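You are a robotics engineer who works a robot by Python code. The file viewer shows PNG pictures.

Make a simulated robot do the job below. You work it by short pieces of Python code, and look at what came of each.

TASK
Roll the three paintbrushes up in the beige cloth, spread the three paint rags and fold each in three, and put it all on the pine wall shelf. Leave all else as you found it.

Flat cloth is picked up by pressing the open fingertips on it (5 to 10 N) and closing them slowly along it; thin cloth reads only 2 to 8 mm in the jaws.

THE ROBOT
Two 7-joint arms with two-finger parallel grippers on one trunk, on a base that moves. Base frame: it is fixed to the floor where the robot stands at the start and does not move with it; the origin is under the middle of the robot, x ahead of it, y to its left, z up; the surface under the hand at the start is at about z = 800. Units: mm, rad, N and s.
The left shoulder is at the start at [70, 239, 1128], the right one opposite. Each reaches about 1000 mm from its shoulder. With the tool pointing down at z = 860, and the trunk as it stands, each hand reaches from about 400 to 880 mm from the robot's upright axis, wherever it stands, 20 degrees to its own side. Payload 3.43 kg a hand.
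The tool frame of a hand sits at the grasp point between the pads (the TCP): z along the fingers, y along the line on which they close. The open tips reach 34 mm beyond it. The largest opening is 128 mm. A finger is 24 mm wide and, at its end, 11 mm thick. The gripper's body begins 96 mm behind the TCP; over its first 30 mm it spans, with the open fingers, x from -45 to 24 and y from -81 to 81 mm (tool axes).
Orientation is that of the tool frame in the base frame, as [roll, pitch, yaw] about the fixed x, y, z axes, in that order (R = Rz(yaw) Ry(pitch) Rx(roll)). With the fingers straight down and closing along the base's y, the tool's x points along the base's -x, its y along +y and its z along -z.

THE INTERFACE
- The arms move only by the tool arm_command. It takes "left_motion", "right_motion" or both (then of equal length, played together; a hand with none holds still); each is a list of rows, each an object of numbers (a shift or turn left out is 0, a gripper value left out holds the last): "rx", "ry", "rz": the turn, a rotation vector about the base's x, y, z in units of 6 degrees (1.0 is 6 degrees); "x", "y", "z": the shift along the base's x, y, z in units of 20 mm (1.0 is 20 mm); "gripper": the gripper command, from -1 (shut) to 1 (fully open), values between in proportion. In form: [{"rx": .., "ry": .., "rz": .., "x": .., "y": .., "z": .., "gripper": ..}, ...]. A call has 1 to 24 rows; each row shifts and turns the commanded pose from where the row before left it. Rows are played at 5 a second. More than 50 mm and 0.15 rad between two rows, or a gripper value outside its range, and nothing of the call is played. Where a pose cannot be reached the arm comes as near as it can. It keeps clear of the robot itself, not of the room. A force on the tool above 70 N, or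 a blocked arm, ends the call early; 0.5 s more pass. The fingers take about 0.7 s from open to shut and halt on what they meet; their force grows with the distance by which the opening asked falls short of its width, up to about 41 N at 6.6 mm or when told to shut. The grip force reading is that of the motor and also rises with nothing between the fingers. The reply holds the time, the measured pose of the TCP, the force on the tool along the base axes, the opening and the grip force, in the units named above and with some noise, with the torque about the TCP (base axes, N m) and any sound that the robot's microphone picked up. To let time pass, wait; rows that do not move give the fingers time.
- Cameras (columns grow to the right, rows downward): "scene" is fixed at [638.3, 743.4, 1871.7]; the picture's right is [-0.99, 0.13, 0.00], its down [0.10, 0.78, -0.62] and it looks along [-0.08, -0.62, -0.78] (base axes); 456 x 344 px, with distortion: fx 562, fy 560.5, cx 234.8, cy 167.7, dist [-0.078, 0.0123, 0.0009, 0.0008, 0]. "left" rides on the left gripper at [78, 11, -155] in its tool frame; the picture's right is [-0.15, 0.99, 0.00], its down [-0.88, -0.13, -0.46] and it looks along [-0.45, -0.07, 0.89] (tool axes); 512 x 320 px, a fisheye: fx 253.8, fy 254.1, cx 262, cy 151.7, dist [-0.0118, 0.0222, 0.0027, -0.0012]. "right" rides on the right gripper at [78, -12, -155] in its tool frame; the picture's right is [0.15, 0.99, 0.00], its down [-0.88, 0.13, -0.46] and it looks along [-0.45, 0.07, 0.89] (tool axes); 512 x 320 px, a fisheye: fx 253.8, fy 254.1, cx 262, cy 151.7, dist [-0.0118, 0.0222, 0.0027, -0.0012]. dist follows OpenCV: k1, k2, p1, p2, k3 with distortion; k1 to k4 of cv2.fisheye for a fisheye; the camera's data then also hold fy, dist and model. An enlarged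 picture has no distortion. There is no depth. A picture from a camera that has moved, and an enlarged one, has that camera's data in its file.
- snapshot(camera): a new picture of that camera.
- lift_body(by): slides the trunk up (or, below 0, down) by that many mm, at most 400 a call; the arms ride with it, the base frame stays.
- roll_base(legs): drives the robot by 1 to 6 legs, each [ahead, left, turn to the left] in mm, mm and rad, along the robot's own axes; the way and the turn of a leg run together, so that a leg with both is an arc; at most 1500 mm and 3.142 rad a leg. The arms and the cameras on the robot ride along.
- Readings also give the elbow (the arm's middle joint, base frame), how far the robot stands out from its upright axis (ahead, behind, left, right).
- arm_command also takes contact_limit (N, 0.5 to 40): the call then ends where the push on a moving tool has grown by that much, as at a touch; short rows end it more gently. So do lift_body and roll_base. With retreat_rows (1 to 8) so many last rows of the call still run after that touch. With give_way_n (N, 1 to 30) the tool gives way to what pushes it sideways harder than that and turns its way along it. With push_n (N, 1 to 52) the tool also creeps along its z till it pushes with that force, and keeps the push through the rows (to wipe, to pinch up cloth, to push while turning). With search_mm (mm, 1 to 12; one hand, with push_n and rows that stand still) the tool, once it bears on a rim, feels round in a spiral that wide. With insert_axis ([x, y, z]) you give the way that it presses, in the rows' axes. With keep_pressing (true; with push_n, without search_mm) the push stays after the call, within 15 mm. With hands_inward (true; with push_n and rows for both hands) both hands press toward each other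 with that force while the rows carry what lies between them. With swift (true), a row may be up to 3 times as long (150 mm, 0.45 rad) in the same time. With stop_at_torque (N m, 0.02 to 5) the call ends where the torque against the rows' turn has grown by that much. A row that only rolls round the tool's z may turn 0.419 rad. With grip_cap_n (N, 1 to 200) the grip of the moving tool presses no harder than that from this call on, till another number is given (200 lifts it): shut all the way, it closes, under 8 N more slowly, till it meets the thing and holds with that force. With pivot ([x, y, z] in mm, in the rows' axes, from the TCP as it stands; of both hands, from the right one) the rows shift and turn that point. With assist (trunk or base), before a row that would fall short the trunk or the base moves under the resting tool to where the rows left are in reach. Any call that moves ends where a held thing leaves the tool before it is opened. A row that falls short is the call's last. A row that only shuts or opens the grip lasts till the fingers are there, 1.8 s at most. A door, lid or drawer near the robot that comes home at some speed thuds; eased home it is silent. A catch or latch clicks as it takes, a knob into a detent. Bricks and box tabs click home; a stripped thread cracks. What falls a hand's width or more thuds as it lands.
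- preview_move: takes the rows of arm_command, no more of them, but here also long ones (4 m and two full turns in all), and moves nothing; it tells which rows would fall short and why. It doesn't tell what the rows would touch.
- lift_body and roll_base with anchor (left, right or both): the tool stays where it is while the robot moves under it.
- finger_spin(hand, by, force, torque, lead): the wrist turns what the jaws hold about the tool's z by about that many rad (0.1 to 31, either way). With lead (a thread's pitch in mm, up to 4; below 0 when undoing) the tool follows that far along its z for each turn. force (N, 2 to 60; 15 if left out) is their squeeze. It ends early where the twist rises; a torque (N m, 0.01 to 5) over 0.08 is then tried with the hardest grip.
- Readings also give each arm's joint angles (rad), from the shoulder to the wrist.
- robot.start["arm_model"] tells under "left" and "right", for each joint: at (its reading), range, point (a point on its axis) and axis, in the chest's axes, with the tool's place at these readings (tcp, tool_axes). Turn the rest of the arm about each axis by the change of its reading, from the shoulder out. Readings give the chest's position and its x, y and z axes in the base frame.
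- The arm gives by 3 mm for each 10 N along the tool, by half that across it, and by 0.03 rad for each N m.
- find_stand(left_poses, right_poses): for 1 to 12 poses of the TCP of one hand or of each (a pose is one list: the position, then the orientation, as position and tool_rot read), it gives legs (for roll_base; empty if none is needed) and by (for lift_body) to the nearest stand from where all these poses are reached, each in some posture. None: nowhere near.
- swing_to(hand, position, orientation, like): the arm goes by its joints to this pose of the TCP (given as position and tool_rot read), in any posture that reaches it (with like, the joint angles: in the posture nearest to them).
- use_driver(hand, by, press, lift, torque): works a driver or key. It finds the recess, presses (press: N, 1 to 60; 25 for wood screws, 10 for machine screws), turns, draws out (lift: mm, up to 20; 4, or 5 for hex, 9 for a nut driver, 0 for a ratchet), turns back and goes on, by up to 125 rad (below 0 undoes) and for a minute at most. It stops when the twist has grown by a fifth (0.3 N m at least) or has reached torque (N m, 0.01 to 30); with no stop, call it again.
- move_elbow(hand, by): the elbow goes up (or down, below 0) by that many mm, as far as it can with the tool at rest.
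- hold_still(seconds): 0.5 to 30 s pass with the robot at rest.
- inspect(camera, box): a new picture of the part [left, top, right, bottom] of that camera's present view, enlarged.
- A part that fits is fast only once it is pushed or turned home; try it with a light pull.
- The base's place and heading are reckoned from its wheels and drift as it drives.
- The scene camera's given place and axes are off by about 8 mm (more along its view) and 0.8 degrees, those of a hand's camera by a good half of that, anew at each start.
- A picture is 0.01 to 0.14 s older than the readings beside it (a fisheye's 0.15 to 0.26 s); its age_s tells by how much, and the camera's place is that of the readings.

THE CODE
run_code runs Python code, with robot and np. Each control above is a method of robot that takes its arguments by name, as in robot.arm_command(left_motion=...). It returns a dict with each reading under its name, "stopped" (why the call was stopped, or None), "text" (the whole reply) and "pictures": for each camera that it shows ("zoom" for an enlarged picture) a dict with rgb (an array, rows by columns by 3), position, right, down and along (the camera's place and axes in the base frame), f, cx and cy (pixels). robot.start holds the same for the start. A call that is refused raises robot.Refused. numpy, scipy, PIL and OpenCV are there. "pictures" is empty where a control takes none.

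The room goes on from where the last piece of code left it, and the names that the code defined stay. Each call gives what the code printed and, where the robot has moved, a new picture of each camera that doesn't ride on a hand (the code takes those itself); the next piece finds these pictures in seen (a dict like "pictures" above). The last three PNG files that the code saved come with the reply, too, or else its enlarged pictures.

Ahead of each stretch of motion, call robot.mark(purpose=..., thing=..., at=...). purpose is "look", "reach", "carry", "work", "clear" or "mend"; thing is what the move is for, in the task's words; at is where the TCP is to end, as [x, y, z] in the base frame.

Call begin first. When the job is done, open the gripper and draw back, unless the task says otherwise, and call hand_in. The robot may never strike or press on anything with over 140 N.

Request:
begin()

```text
The code runs in /workdir/runs/start0.
clock: 0.0
left_position: [724.1, 137.9, 984.5]
left_tool_rot: [-3.142, -0.002, 3.141]
left_wrist_force: [0.0, 0.0, 0.0]
left_moment: [0.0, 0.0, 0.0]
left_finger_gap: 127.9
left_finger_force: 0.0
left_joint angles: [1.702, 0.384, -1.539, 1.234, 1.656, -1.684, 0.857]
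left_elbow: [476.0, 370.0, 1182.0]
right_position: [439.1, -282.1, 1010.6]
right_tool_rot: [-3.142, -0.005, 3.14]
right_wrist_force: [0.0, 0.0, 0.0]
right_moment: [0.0, 0.0, 0.0]
right_finger_gap: 127.9
right_finger_force: 0.0
right_joint angles: [1.847, 1.031, -1.513, 2.283, -1.271, 1.698, -1.864]
right_elbow: [308.0, -590.0, 1197.0]
trunk travel left (down, up): [-608.0, 332.0]
robot x, y, heading: [-1.9, 2.5, 0.001]
stands out: [780.0, 300.0, 440.0, 660.0]
chest position: [4.8, -1.0, 1127.5]
chest axes: [[1.0, 0.0, -0.0043], [0.0, 1.0, 0.0009], [0.0043, -0.0009, 1.0]]
at 0 s; pictures: scene
```

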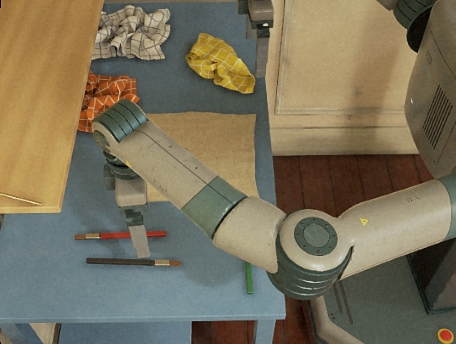

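```python
from PIL import Image
import cv2, json
print(robot.start.keys())
def save(p,name,s=2):
    im=Image.fromarray(p['rgb']); im=im.resize((im.width*s,im.height*s),Image.LANCZOS); im.save(name)
P={}
for c in ['scene','left','right']:
    r=robot.snapshot(camera=c); p=r['pictures'][c]; P[c]=p
    print(c,{k:v for k,v in p.items() if k!='rgb'})
    save(p,c+'.png')
print(robot.start['arm_model'])
print(r['text'])
```

```text
dict_keys(['stopped', 'text', 'clock', 'left_position', 'left_tool_rot', 'left_wrist_force', 'left_moment', 'left_finger_gap', 'left_finger_force', 'left_joint angles', 'left_elbow', 'right_position', 'right_tool_rot', 'right_wrist_force', 'right_moment', 'right_finger_gap', 'right_finger_force', 'right_joint angles', 'right_elbow', 'trunk travel left (down, up)', 'robot x, y, heading', 'stands out', 'chest position', 'chest axes', 'pictures', 'arm_model'])
scene {'position': array([ 638.3,  743.4, 1871.7]), 'right': array([-0.9917,  0.1286,  0.    ]), 'down': array([ 0.1006,  0.7763, -0.6223]), 'along': array([-0.08  , -0.6171, -0.7828]), 'f': 562.0, 'cx': 234.8, 'cy': 167.7, 'fy': 560.5, 'dist': array([-0.078 ,  0.0123,  0.0009,  0.0008,  0.    ]), 'model': 'radial', 'age_s': 0.081}
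left {'position': array([ 646.2,  148.9, 1139.4]), 'right': array([ 0.1473,  0.9891, -0.001 ]), 'down': array([ 0.8811, -0.1308,  0.4545]), 'along': array([ 0.4494, -0.0678, -0.8908]), 'f': 253.8, 'cx': 262.0, 'cy': 151.7, 'fy': 254.1, 'dist': array([-0.0118,  0.0222,  0.0027, -0.0012]), 'model': 'fisheye', 'age_s': 0.18}
right {'position': array([ 362.5, -293.3, 1166.2]), 'right': array([-1.444e-01,  9.895e-01, -8.000e-04]), 'down': array([0.8829, 0.1292, 0.4514]), 'along': array([ 0.4468,  0.0644, -0.8923]), 'f': 253.8, 'cx': 262.0, 'cy': 151.7, 'fy': 254.1, 'dist': array([-0.0118,  0.0222,  0.0027, -0.0012]), 'model': 'fisheye', 'age_s': 0.168}
{'left': {'at': [1.701, 0.38467, -1.53886, 1.23412, 1.65649, -1.68424, 0.85643], 'range': [[-1.15192, 2.96706], [-0.40143, 2.56563], [-2.56563, 2.56563], [0.03491, 2.51327], [-2.86234, 2.86234], [-2.00713, 2.00713], [-3.00197, 3.00197]], 'point': [[65.2, 164.3, 0.5], [65.2, 240.4, 0.4], [183.2, 288.7, 16.4], [470.7, 371.0, 56.3], [565.0, 311.7, 72.0], [713.9, 139.9, 99.3], [714.3, 139.9, 44.3]], 'axis': [[0.0, -1.0, 0.0009], [-0.1341, 0.0009, 0.991], [-0.9186, -0.3753, -0.124], [0.1459, -0.0305, -0.9888], [-0.6502, 0.7504, -0.1191], [-0.7554, -0.6553, -0.0047], [-0.0074, 0.0014, 1.0]], 'slides': [False, False, False, False, False, False, False], 'tcp': [715.6, 139.6, -136.7], 'tool_axes': [[-1.0, -0.0002, -0.0074], [-0.0002, 1.0, -0.0014], [0.0074, -0.0014, -1.0]]}, 'right': {'at': [1.84603, 1.03114, -1.51407, 2.28359, -1.27043, 1.69855, -1.86471], 'range': [[-1.15192, 2.96706], [-0.40143, 2.56563], [-2.56563, 2.56563], [0.03491, 2.51327], [-2.86234, 2.86234], [-2.00713, 2.00713], [-3.00197, 3.00197]], 'point': [[65.2, -162.3, 0.8], [65.2, -238.5, 0.8], [128.6, -348.7, 19.2], [303.1, -589.2, 71.4], [363.6, -497.2, 94.7], [429.5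, -279.9, 123.7], [429.7, -280.0, 68.7]], 'axis': [[0.0, -1.0, 0.0009], [0.2759, -0.0008, -0.9612], [0.4939, -0.8578, 0.1425], [-0.3223, -0.0284, 0.9462], [0.2881, 0.9492, 0.1266], [-0.9567, 0.2909, -0.0045], [0.0041, -0.0021, -1.0]], 'slides': [False, False, False, False, False, False, False], 'tcp': [430.5, -280.4, -112.3], 'tool_axes': [[-1.0, 0.0013, -0.0041], [0.0013, 1.0, -0.0021], [0.0041, -0.0021, -1.0]]}}
taken
at 0 s; pictures: scene.png, left.png, right.png
```

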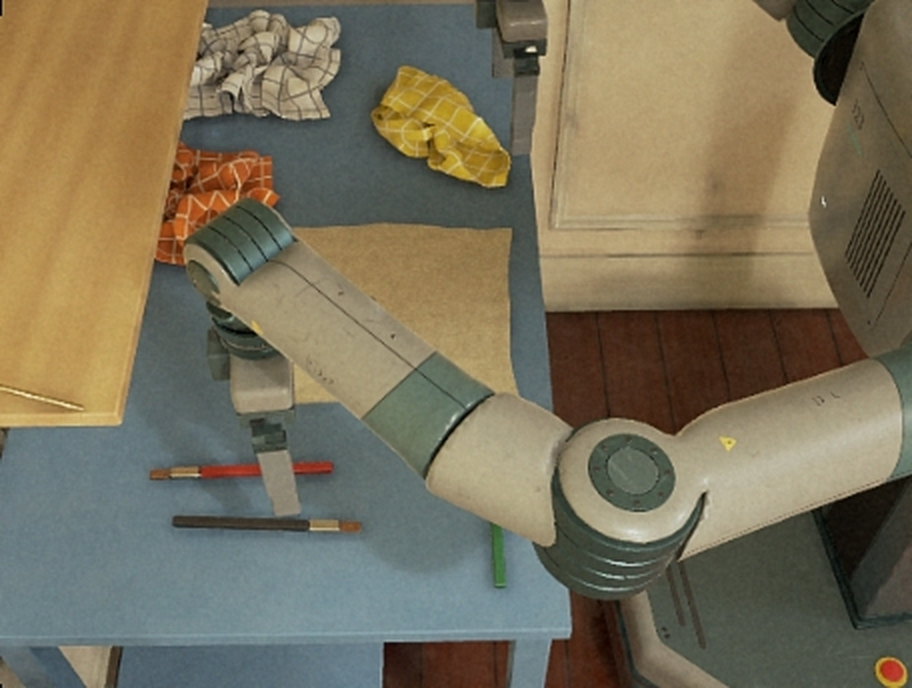

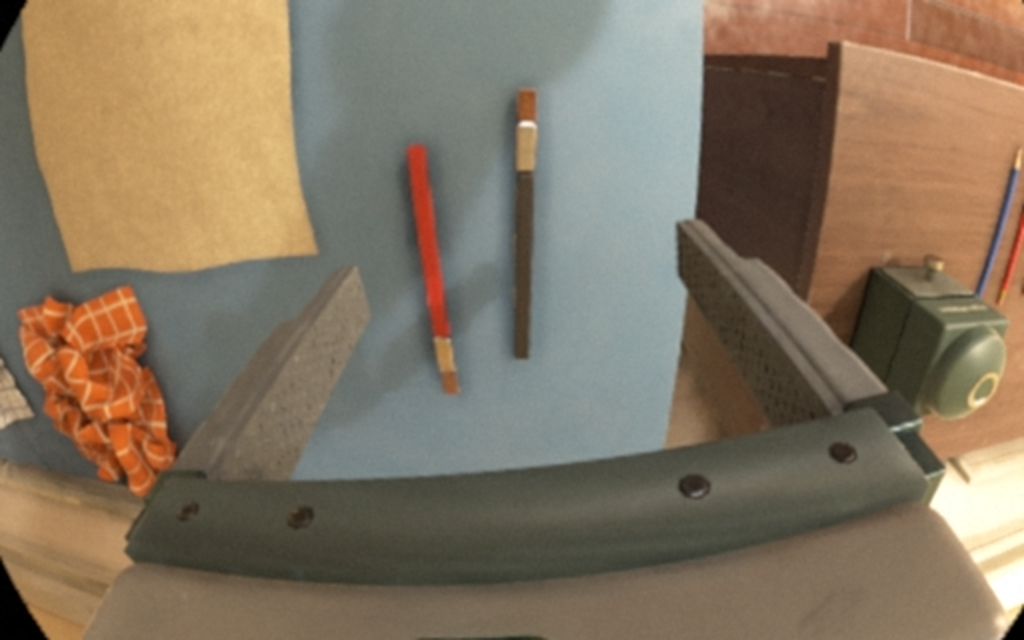

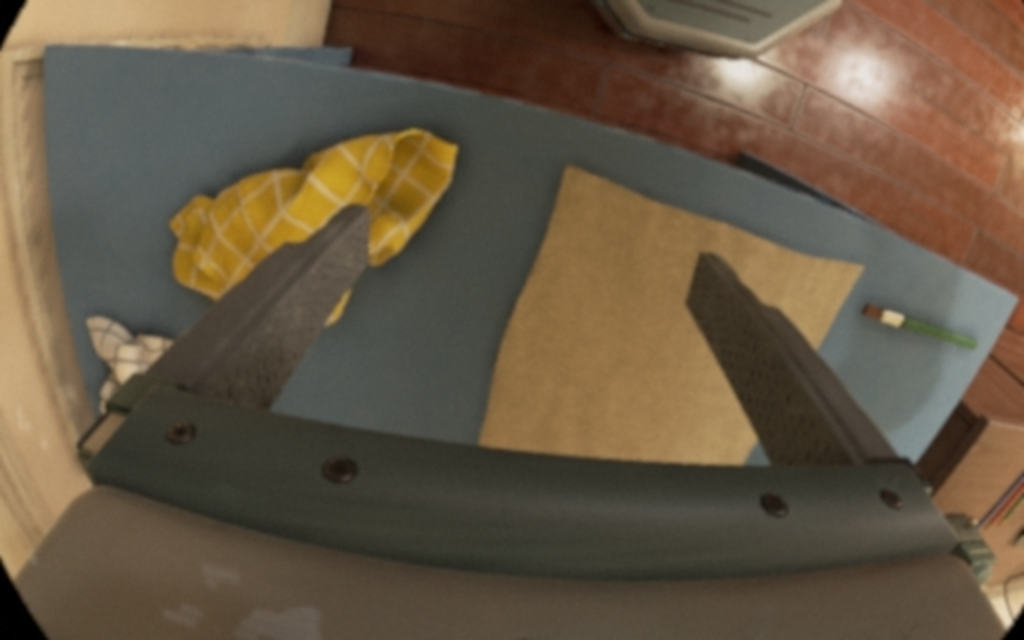

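```python
from scipy.spatial.transform import Rotation as Rot
from PIL import ImageDraw
def cam_R(p): 
    return np.stack([p['right'],p['down'],p['along']],1)
def project(p,X):
    X=np.asarray(X,float); sh=X.shape[:-1]
    Xc=(X.reshape(-1,3)-p['position'])@cam_R(p)
    fx=p['f']; fy=p.get('fy',fx)
    m=p.get('model',None); d=p.get('dist',None)
    if m=='fisheye':
        r=np.hypot(Xc[:,0],Xc[:,1])+1e-9; th=np.arctan2(r,Xc[:,2])
        td=th*(1+d[0]*th**2+d[1]*th**4+d[2]*th**6+d[3]*th**8)
        u=fx*td*Xc[:,0]/r+p['cx']; v=fy*td*Xc[:,1]/r+p['cy']
        bad=th>1.45
    else:
        x=Xc[:,0]/Xc[:,2]; y=Xc[:,1]/Xc[:,2]
        bad=Xc[:,2]<=0
        if d is not None and np.any(d):
            r2=x*x+y*y; k=1+d[0]*r2+d[1]*r2*r2+d[4]*r2**3
            bad|=r2>1.0
            x,y=x*k+2*d[2]*x*y+d[3]*(r2+2*x*x), y*k+d[2]*(r2+2*y*y)+2*d[3]*x*y
        u=fx*x+p['cx']; v=fy*y+p['cy']
    u[bad]=-1000; v[bad]=-1000
    return np.stack([u,v],-1).reshape(sh+(2,))
def ray(p,u,v):
    fx=p['f']; fy=p.get('fy',fx); m=p.get('model',None); d=p.get('dist',None)
    x=(u-p['cx'])/fx; y=(v-p['cy'])/fy
    if m=='fisheye':
        td=np.hypot(x,y)+1e-12; th=td
        for i in range(20): th=td/(1+d[0]*th**2+d[1]*th**4+d[2]*th**6+d[3]*th**8)
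        c=np.array([np.sin(th)*x/td,np.sin(th)*y/td,np.cos(th)])
    else:
        x0,y0=x,y
        if d is not None and np.any(d):
            for i in range(20):
                r2=x*x+y*y; k=1+d[0]*r2+d[1]*r2*r2+d[4]*r2**3
                x=(x0-2*d[2]*x*y-d[3]*(r2+2*x*x))/k; y=(y0-d[2]*(r2+2*y*y)-2*d[3]*x*y)/k
        c=np.array([x,y,1.]); c/=np.linalg.norm(c)
    return cam_R(p)@c
def hit(p,u,v,z=800):
    d=ray(p,u,v); t=(z-p['position'][2])/d[2]; return p['position']+t*d
def tri(obs):
    A=np.zeros((3,3)); b=np.zeros(3)
    for p,u,v in obs:
        d=ray(p,u,v); M=np.eye(3)-np.outer(d,d); A+=M; b+=M@p['position']
    X=np.linalg.solve(A,b)
    err=[float(np.linalg.norm(np.cross(X-p['position'],ray(p,u,v)))) for p,u,v in obs]
    return X,err
def topdown(p,z=800,xr=(350,1050),yr=(-700,500),s=1.0,grid=50,name=None):
    # up = +x, left = +y
    xs=np.arange(xr[1],xr[0],-1/s); ys=np.arange(yr[1],yr[0],-1/s)
    Xg,Yg=np.meshgrid(xs,ys,indexing='ij')
    uv=project(p,np.stack([Xg,Yg,np.full_like(Xg,z)],-1)).astype(np.float32)
    im=cv2.remap(p['rgb'],uv[...,0],uv[...,1],cv2.INTER_CUBIC)
    I=Image.fromarray(im)
    if grid:
        D=ImageDraw.Draw(I,'RGBA')
        for x in range(int(np.ceil(xr[0]/grid)*grid),int(xr[1])+1,grid):
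            r=(xr[1]-x)*s; D.line([(0,r),(I.width,r)],fill=(255,255,255,70 if x%100 else 110)); D.text((2,r+1),str(x),fill=(255,255,0,255))
        for y in range(int(np.ceil(yr[0]/grid)*grid),int(yr[1])+1,grid):
            c=(yr[1]-y)*s; D.line([(c,0),(c,I.height)],fill=(255,255,255,70 if y%100 else 110)); D.text((c+2,2),str(y),fill=(255,255,0,255))
    if name: I.save(name)
    return I
for c in P: topdown(P[c],name='td_'+c+'.png')
```

```text
at 0 s; pictures: td_scene.png, td_left.png, td_right.png
```

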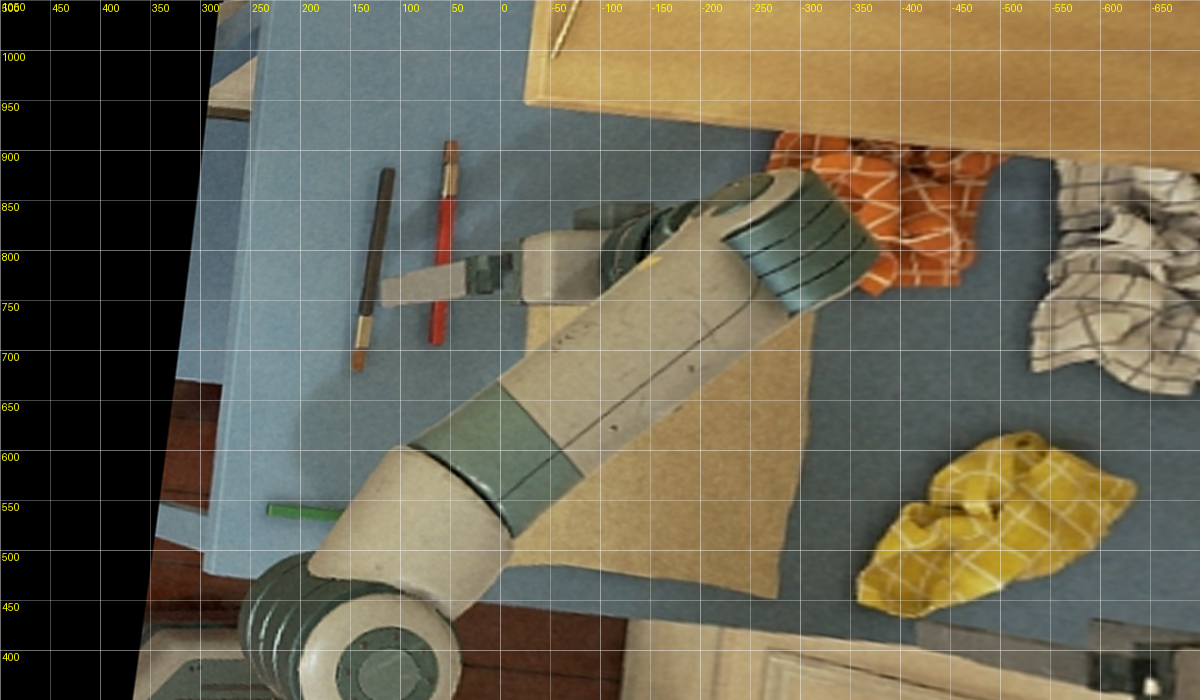

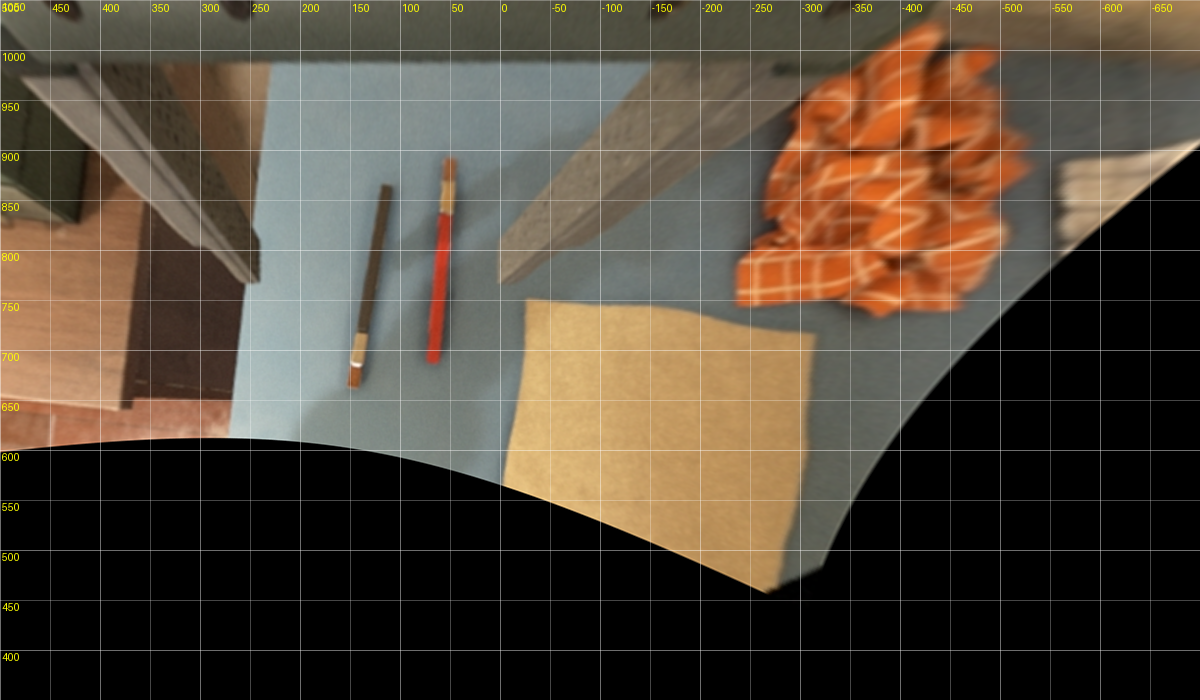

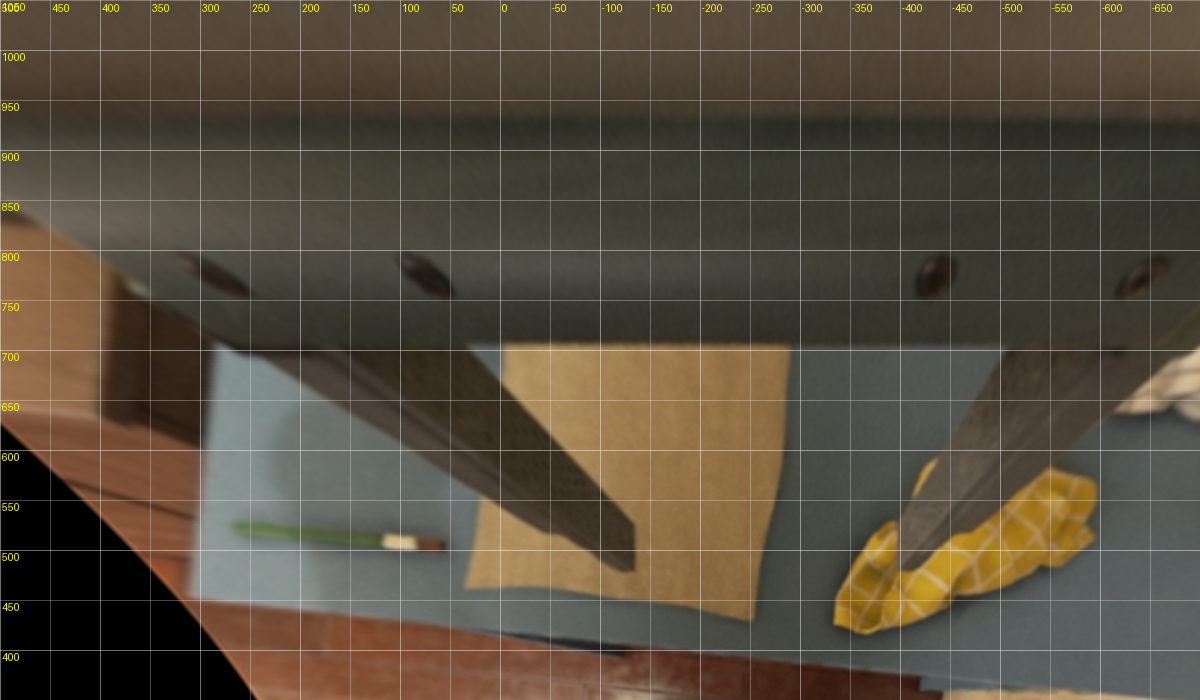

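```python
def zoom(cam,box,name):
    r=robot.inspect(camera=cam,box=box); p=r['pictures']['zoom']; Image.fromarray(p['rgb']).save(name); return p
z1=zoom('scene',[0,0,228,172],'z1.png'); print({k:v for k,v in z1.items() if k!='rgb'}, z1['rgb'].shape)
z2=zoom('scene',[0,150,228,322],'z2.png')
topdown(P['right'],xr=(200,900),yr=(-1000,300),name='td_right.png')
```

```text
{'position': array([ 638.3,  743.4, 1871.7]), 'right': array([-0.9917,  0.1286,  0.    ]), 'down': array([ 0.1006,  0.7763, -0.6223]), 'along': array([-0.08  , -0.6171, -0.7828]), 'f': 1098.7, 'cx': 469.1, 'cy': 337.3, 'age_s': 0.081} (347, 456, 3)
at 0 s; pictures: z1.png, z2.png, td_right.png
```

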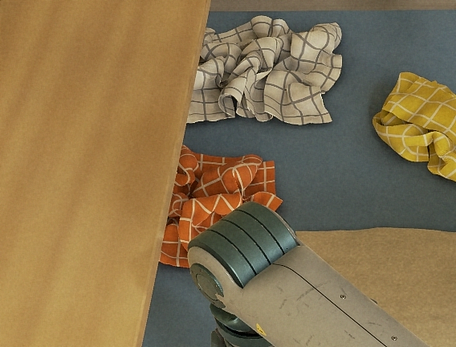

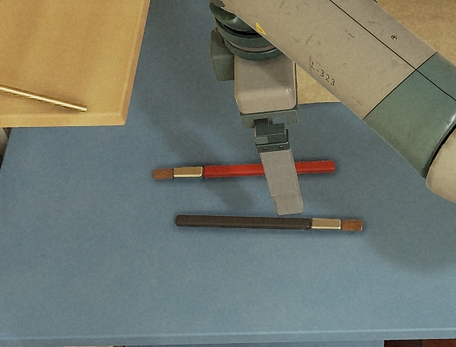

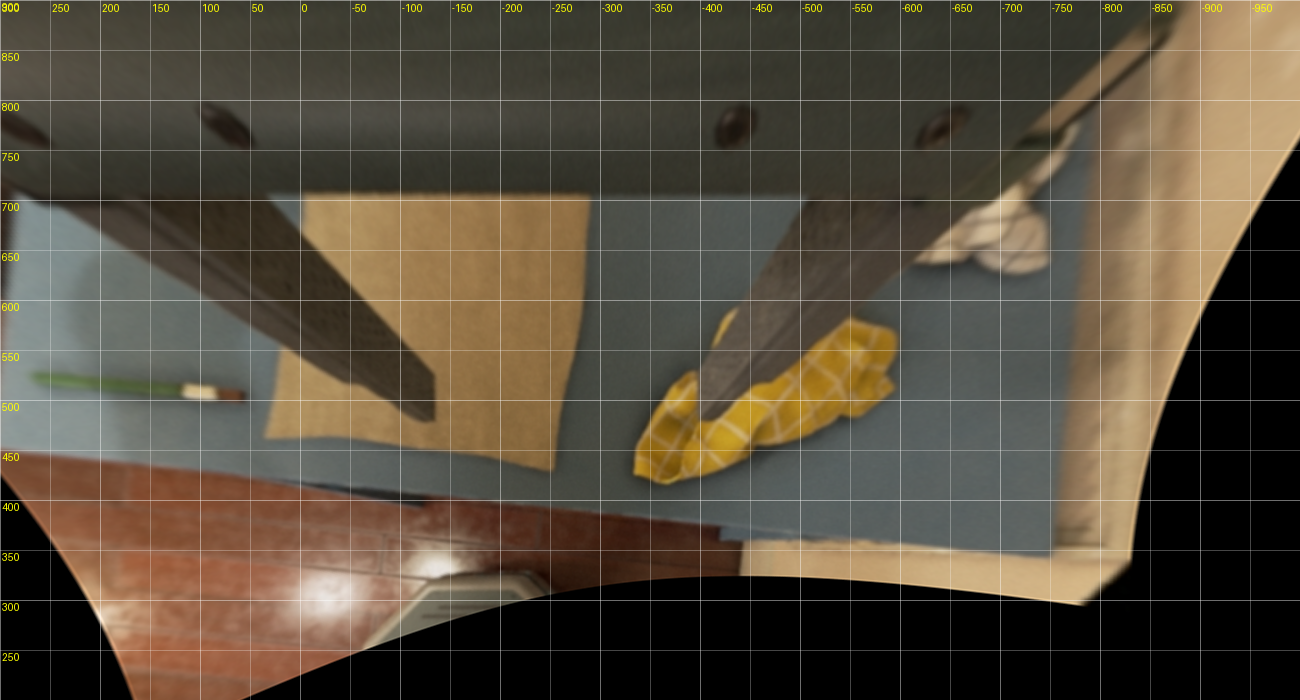

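```python
import time
def zoom(cam,box,name=None,s=2):
    r=robot.inspect(camera=cam,box=box); p=r['pictures']['zoom']
    if name: save(p,name,s)
    return p
z1=zoom('scene',[70,205,190,295],'z1.png')
z2=zoom('left',[170,30,330,210],'z2.png')
z3=zoom('scene',[176,25,266,100],'z3.png')
```

```text
at 0 s; pictures: z1.png, z2.png, z3.png
```

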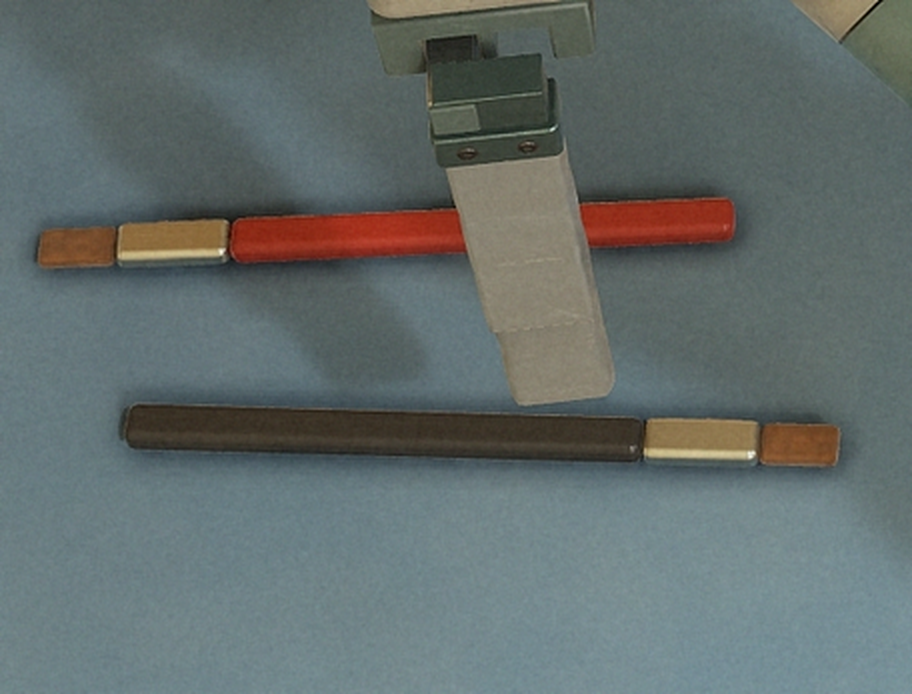

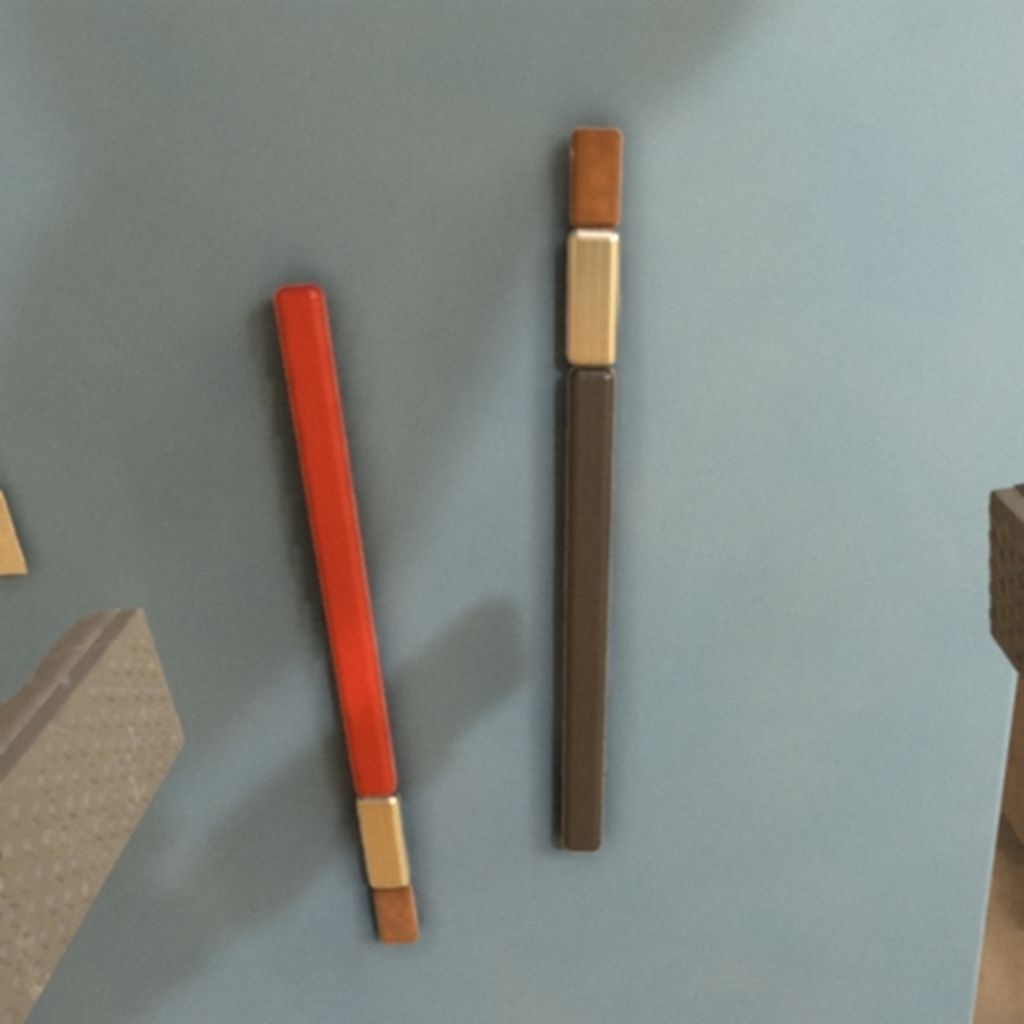

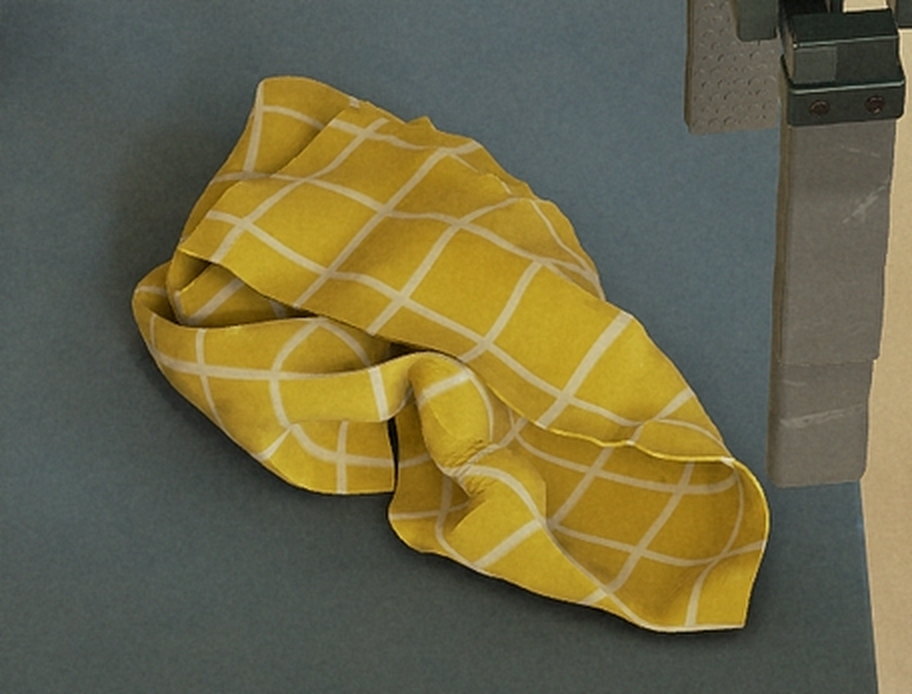

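```python
S=dict(robot.start)
def upd(r):
    for k,v in r.items():
        if k not in('pictures',): S[k]=v
    return r
def pose(h):
    return np.array(S[h+'_position'],float), Rot.from_euler('xyz',S[h+'_tool_rot'])
R0=Rot.from_matrix(np.diag([-1.,1.,-1.]))
def Rz(a): return Rot.from_euler('z',a,degrees=True)
def Rax(ax,a): 
    ax=np.asarray(ax,float); return Rot.from_rotvec(ax/np.linalg.norm(ax)*np.radians(a))
AM=robot.start['arm_model']
def fk(h,q,chest=None,all=False):
    m=AM[h]; Rm=np.eye(3); t=np.zeros(3); pts=[]; axs=[]
    for i in range(7):
        p=np.array(m['point'][i]); a=np.array(m['axis'][i]); a=a/np.linalg.norm(a)
        pts.append(Rm@p+t); axs.append(Rm@a)
        Ri=Rot.from_rotvec(a*(q[i]-m['at'][i])).as_matrix()
        t=t+Rm@(p-Ri@p); Rm=Rm@Ri
    tcp=Rm@np.array(m['tcp'])+t; Rt=Rm@np.array(m['tool_axes']).T
    if chest is None: chest=(np.array(S['chest position']),np.array(S['chest axes']).T)
    c,Rc=chest
    if all: return Rc@tcp+c,Rot.from_matrix(Rc@Rt),np.array(pts)@Rc.T+c,np.array(axs)@Rc.T
    return Rc@tcp+c,Rot.from_matrix(Rc@Rt)
def ik(h,p,R,q0,chest=None,it=60,elz=None):
    q=np.array(q0,float); rg=np.array(AM[h]['range'])
    for i in range(it):
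        t,Rt,pts,axs=fk(h,q,chest,True)
        e=np.r_[(p-t)/300,(R*Rt.inv()).as_rotvec()]
        J=np.zeros((6,7))
        for j in range(7): J[:3,j]=np.cross(axs[j],t-pts[j])/300; J[3:,j]=axs[j]
        if elz is not None:
            row=np.array([np.cross(axs[j],pts[3]-pts[j])[2]/300 if j<3 else 0 for j in range(7)])
            J=np.vstack([J,0.3*row]); e=np.r_[e,0.3*(elz-pts[3][2])/300]
        dq=J.T@np.linalg.solve(J@J.T+1e-3*np.eye(len(e)),e)
        n=np.abs(dq).max()
        if n>0.3: dq*=0.3/n
        q=np.clip(q+dq,rg[:,0]+0.02,rg[:,1]-0.02)
        if n<1e-4: break
    t,Rt,pts,axs=fk(h,q,chest,True)
    return q,np.linalg.norm(p-t),(R*Rt.inv()).magnitude(),pts
def overlay(p,pts,name=None,s=2,col=(255,0,255),I=None):
    if I is None: I=Image.fromarray(p['rgb']).resize((p['rgb'].shape[1]*s,p['rgb'].shape[0]*s),Image.LANCZOS)
    D=ImageDraw.Draw(I)
    for u,v in project(p,np.array(pts)):
        u=(u+.5)*s-.5; v=(v+.5)*s-.5; D.ellipse([u-2,v-2,u+2,v+2],fill=col)
    if name: I.save(name)
    return I
def tips(h,gap=None):
    t,R=pose(h); g=(S[h+'_finger_gap'] if gap is None else gap)/2
    return t+R.apply([[sx*12,sy*(g+d),34] for sx in(-1,1) for sy in(-1,1) for d in(0,11)])
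overlay(P['left'],tips('left'),'o1.png'); overlay(P['right'],tips('right'),'o2.png')
overlay(P['scene'],np.r_[tips('left'),tips('right')],'o3.png')
def H(p,u,v,z,s=2): return hit(p,(u+.5)/s-.5,(v+.5)/s-.5,z)
for n,(u,v) in dict(red0=(299,286),red1=(399,941),dk0=(597,128),dk1=(582,849)).items(): print(n,H(z2,u,v,808).round(1))
def ob(c,u,v,s=2): return (P[c],(u+.5)/s-.5,(v+.5)/s-.5)
print(tri([ob('scene',512,228),ob('right',569,165)]))
print(tri([ob('scene',333,467),ob('left',416,146)]))
print(tri([ob('scene',361,526),ob('left',527,90)]))
print(tri([ob('scene',501,587),ob('right',976,344)]))
for c,u,v in [('left',318,253),('left',72,271),('right',569,165),('right',865,267),('right',976,344),('right',865,310)]: print(c,H(P[c],u,v,801).round(1))
```

```text
red0 [687.4  70.7 808. ]
red1 [886.8  52.6 808. ]
dk0 [663.  148.5 808. ]
dk1 [861.  115.1 808. ]
(array([ 440.07262934, -256.75492153,  813.13600474]), [13.843638664723446, 13.843486635279534])
(array([696.60159147,  66.09570045, 798.60399621]), [8.350304971139046, 8.350579334945307])
(array([670.80685396, 147.452928  , 806.67405949]), [7.842661926652319, 7.842965375827242])
(array([528.34459531, 243.28461797, 813.50129272]), [13.259365550148026, 13.258414606397432])
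left [751.3 -24.9 801. ]
left [ 715.2 -313.7  801. ]
right [ 428.9 -251.3  801. ]
right [462.8  36.2 801. ]
right [520.8 265.1 801. ]
right [504.5  57.8 801. ]
at 0 s; pictures: o1.png, o2.png, o3.png
```

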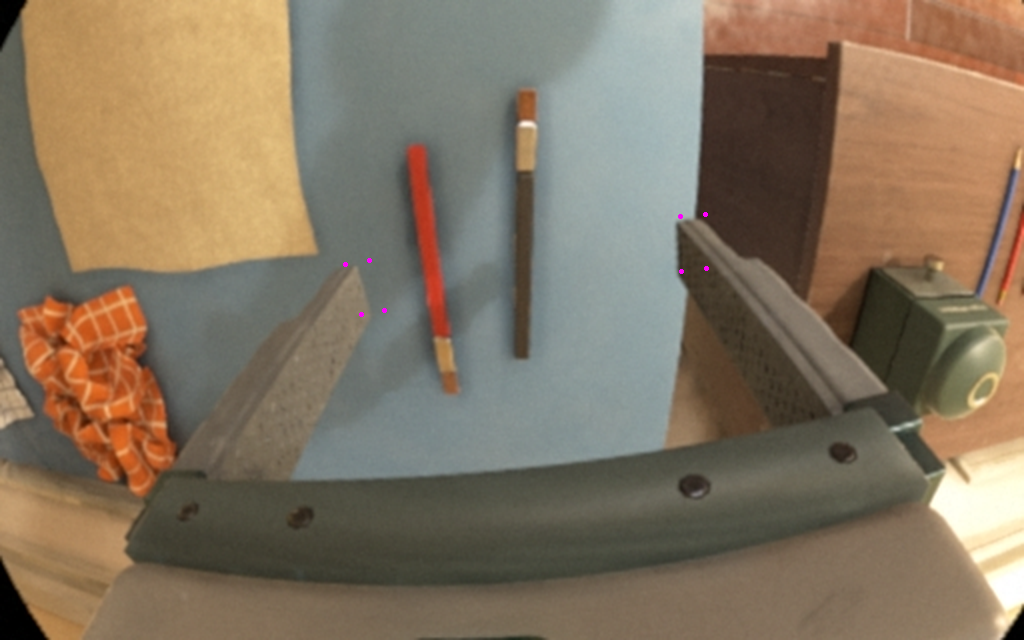

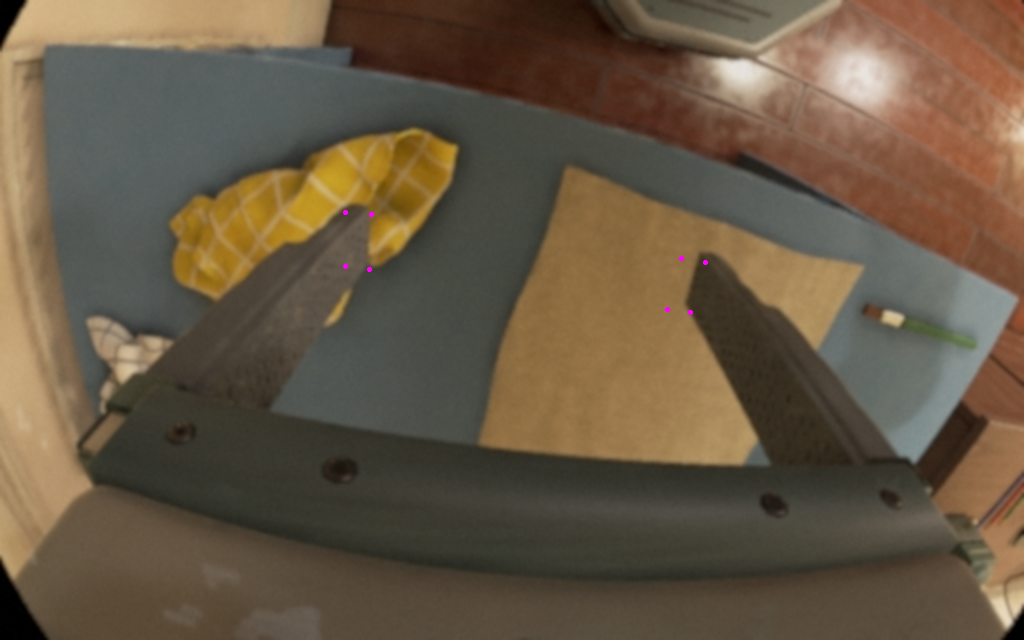

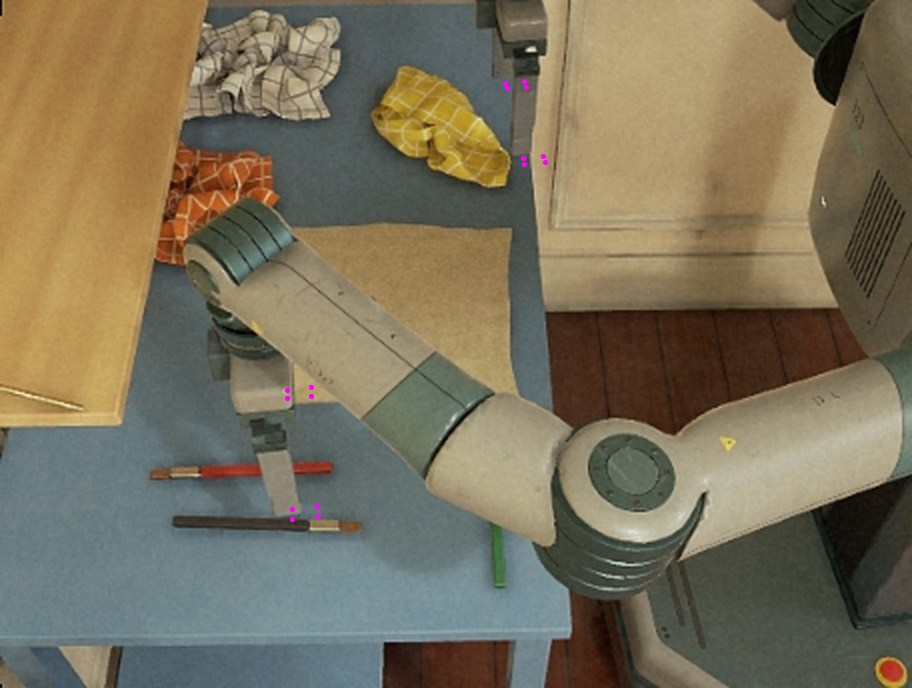

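```python
def gridimg(p,s=2,step=50):
    I=Image.fromarray(p['rgb']).resize((p['rgb'].shape[1]*s,p['rgb'].shape[0]*s),Image.LANCZOS); return I
zl=zoom('left',[140,85,380,180]); zr=zoom('right',[150,85,390,180])
print(zl['rgb'].shape,zr['rgb'].shape)
overlay(zl,tips('left'),'o1.png',s=3); overlay(zr,tips('right'),'o2.png',s=3)
zs=zoom('scene',[200,10,320,130]); overlay(zs,tips('right'),'o3.png',s=2)
```

```text
(512, 512, 3) (512, 512, 3)
at 0 s; pictures: o1.png, o2.png, o3.png
```

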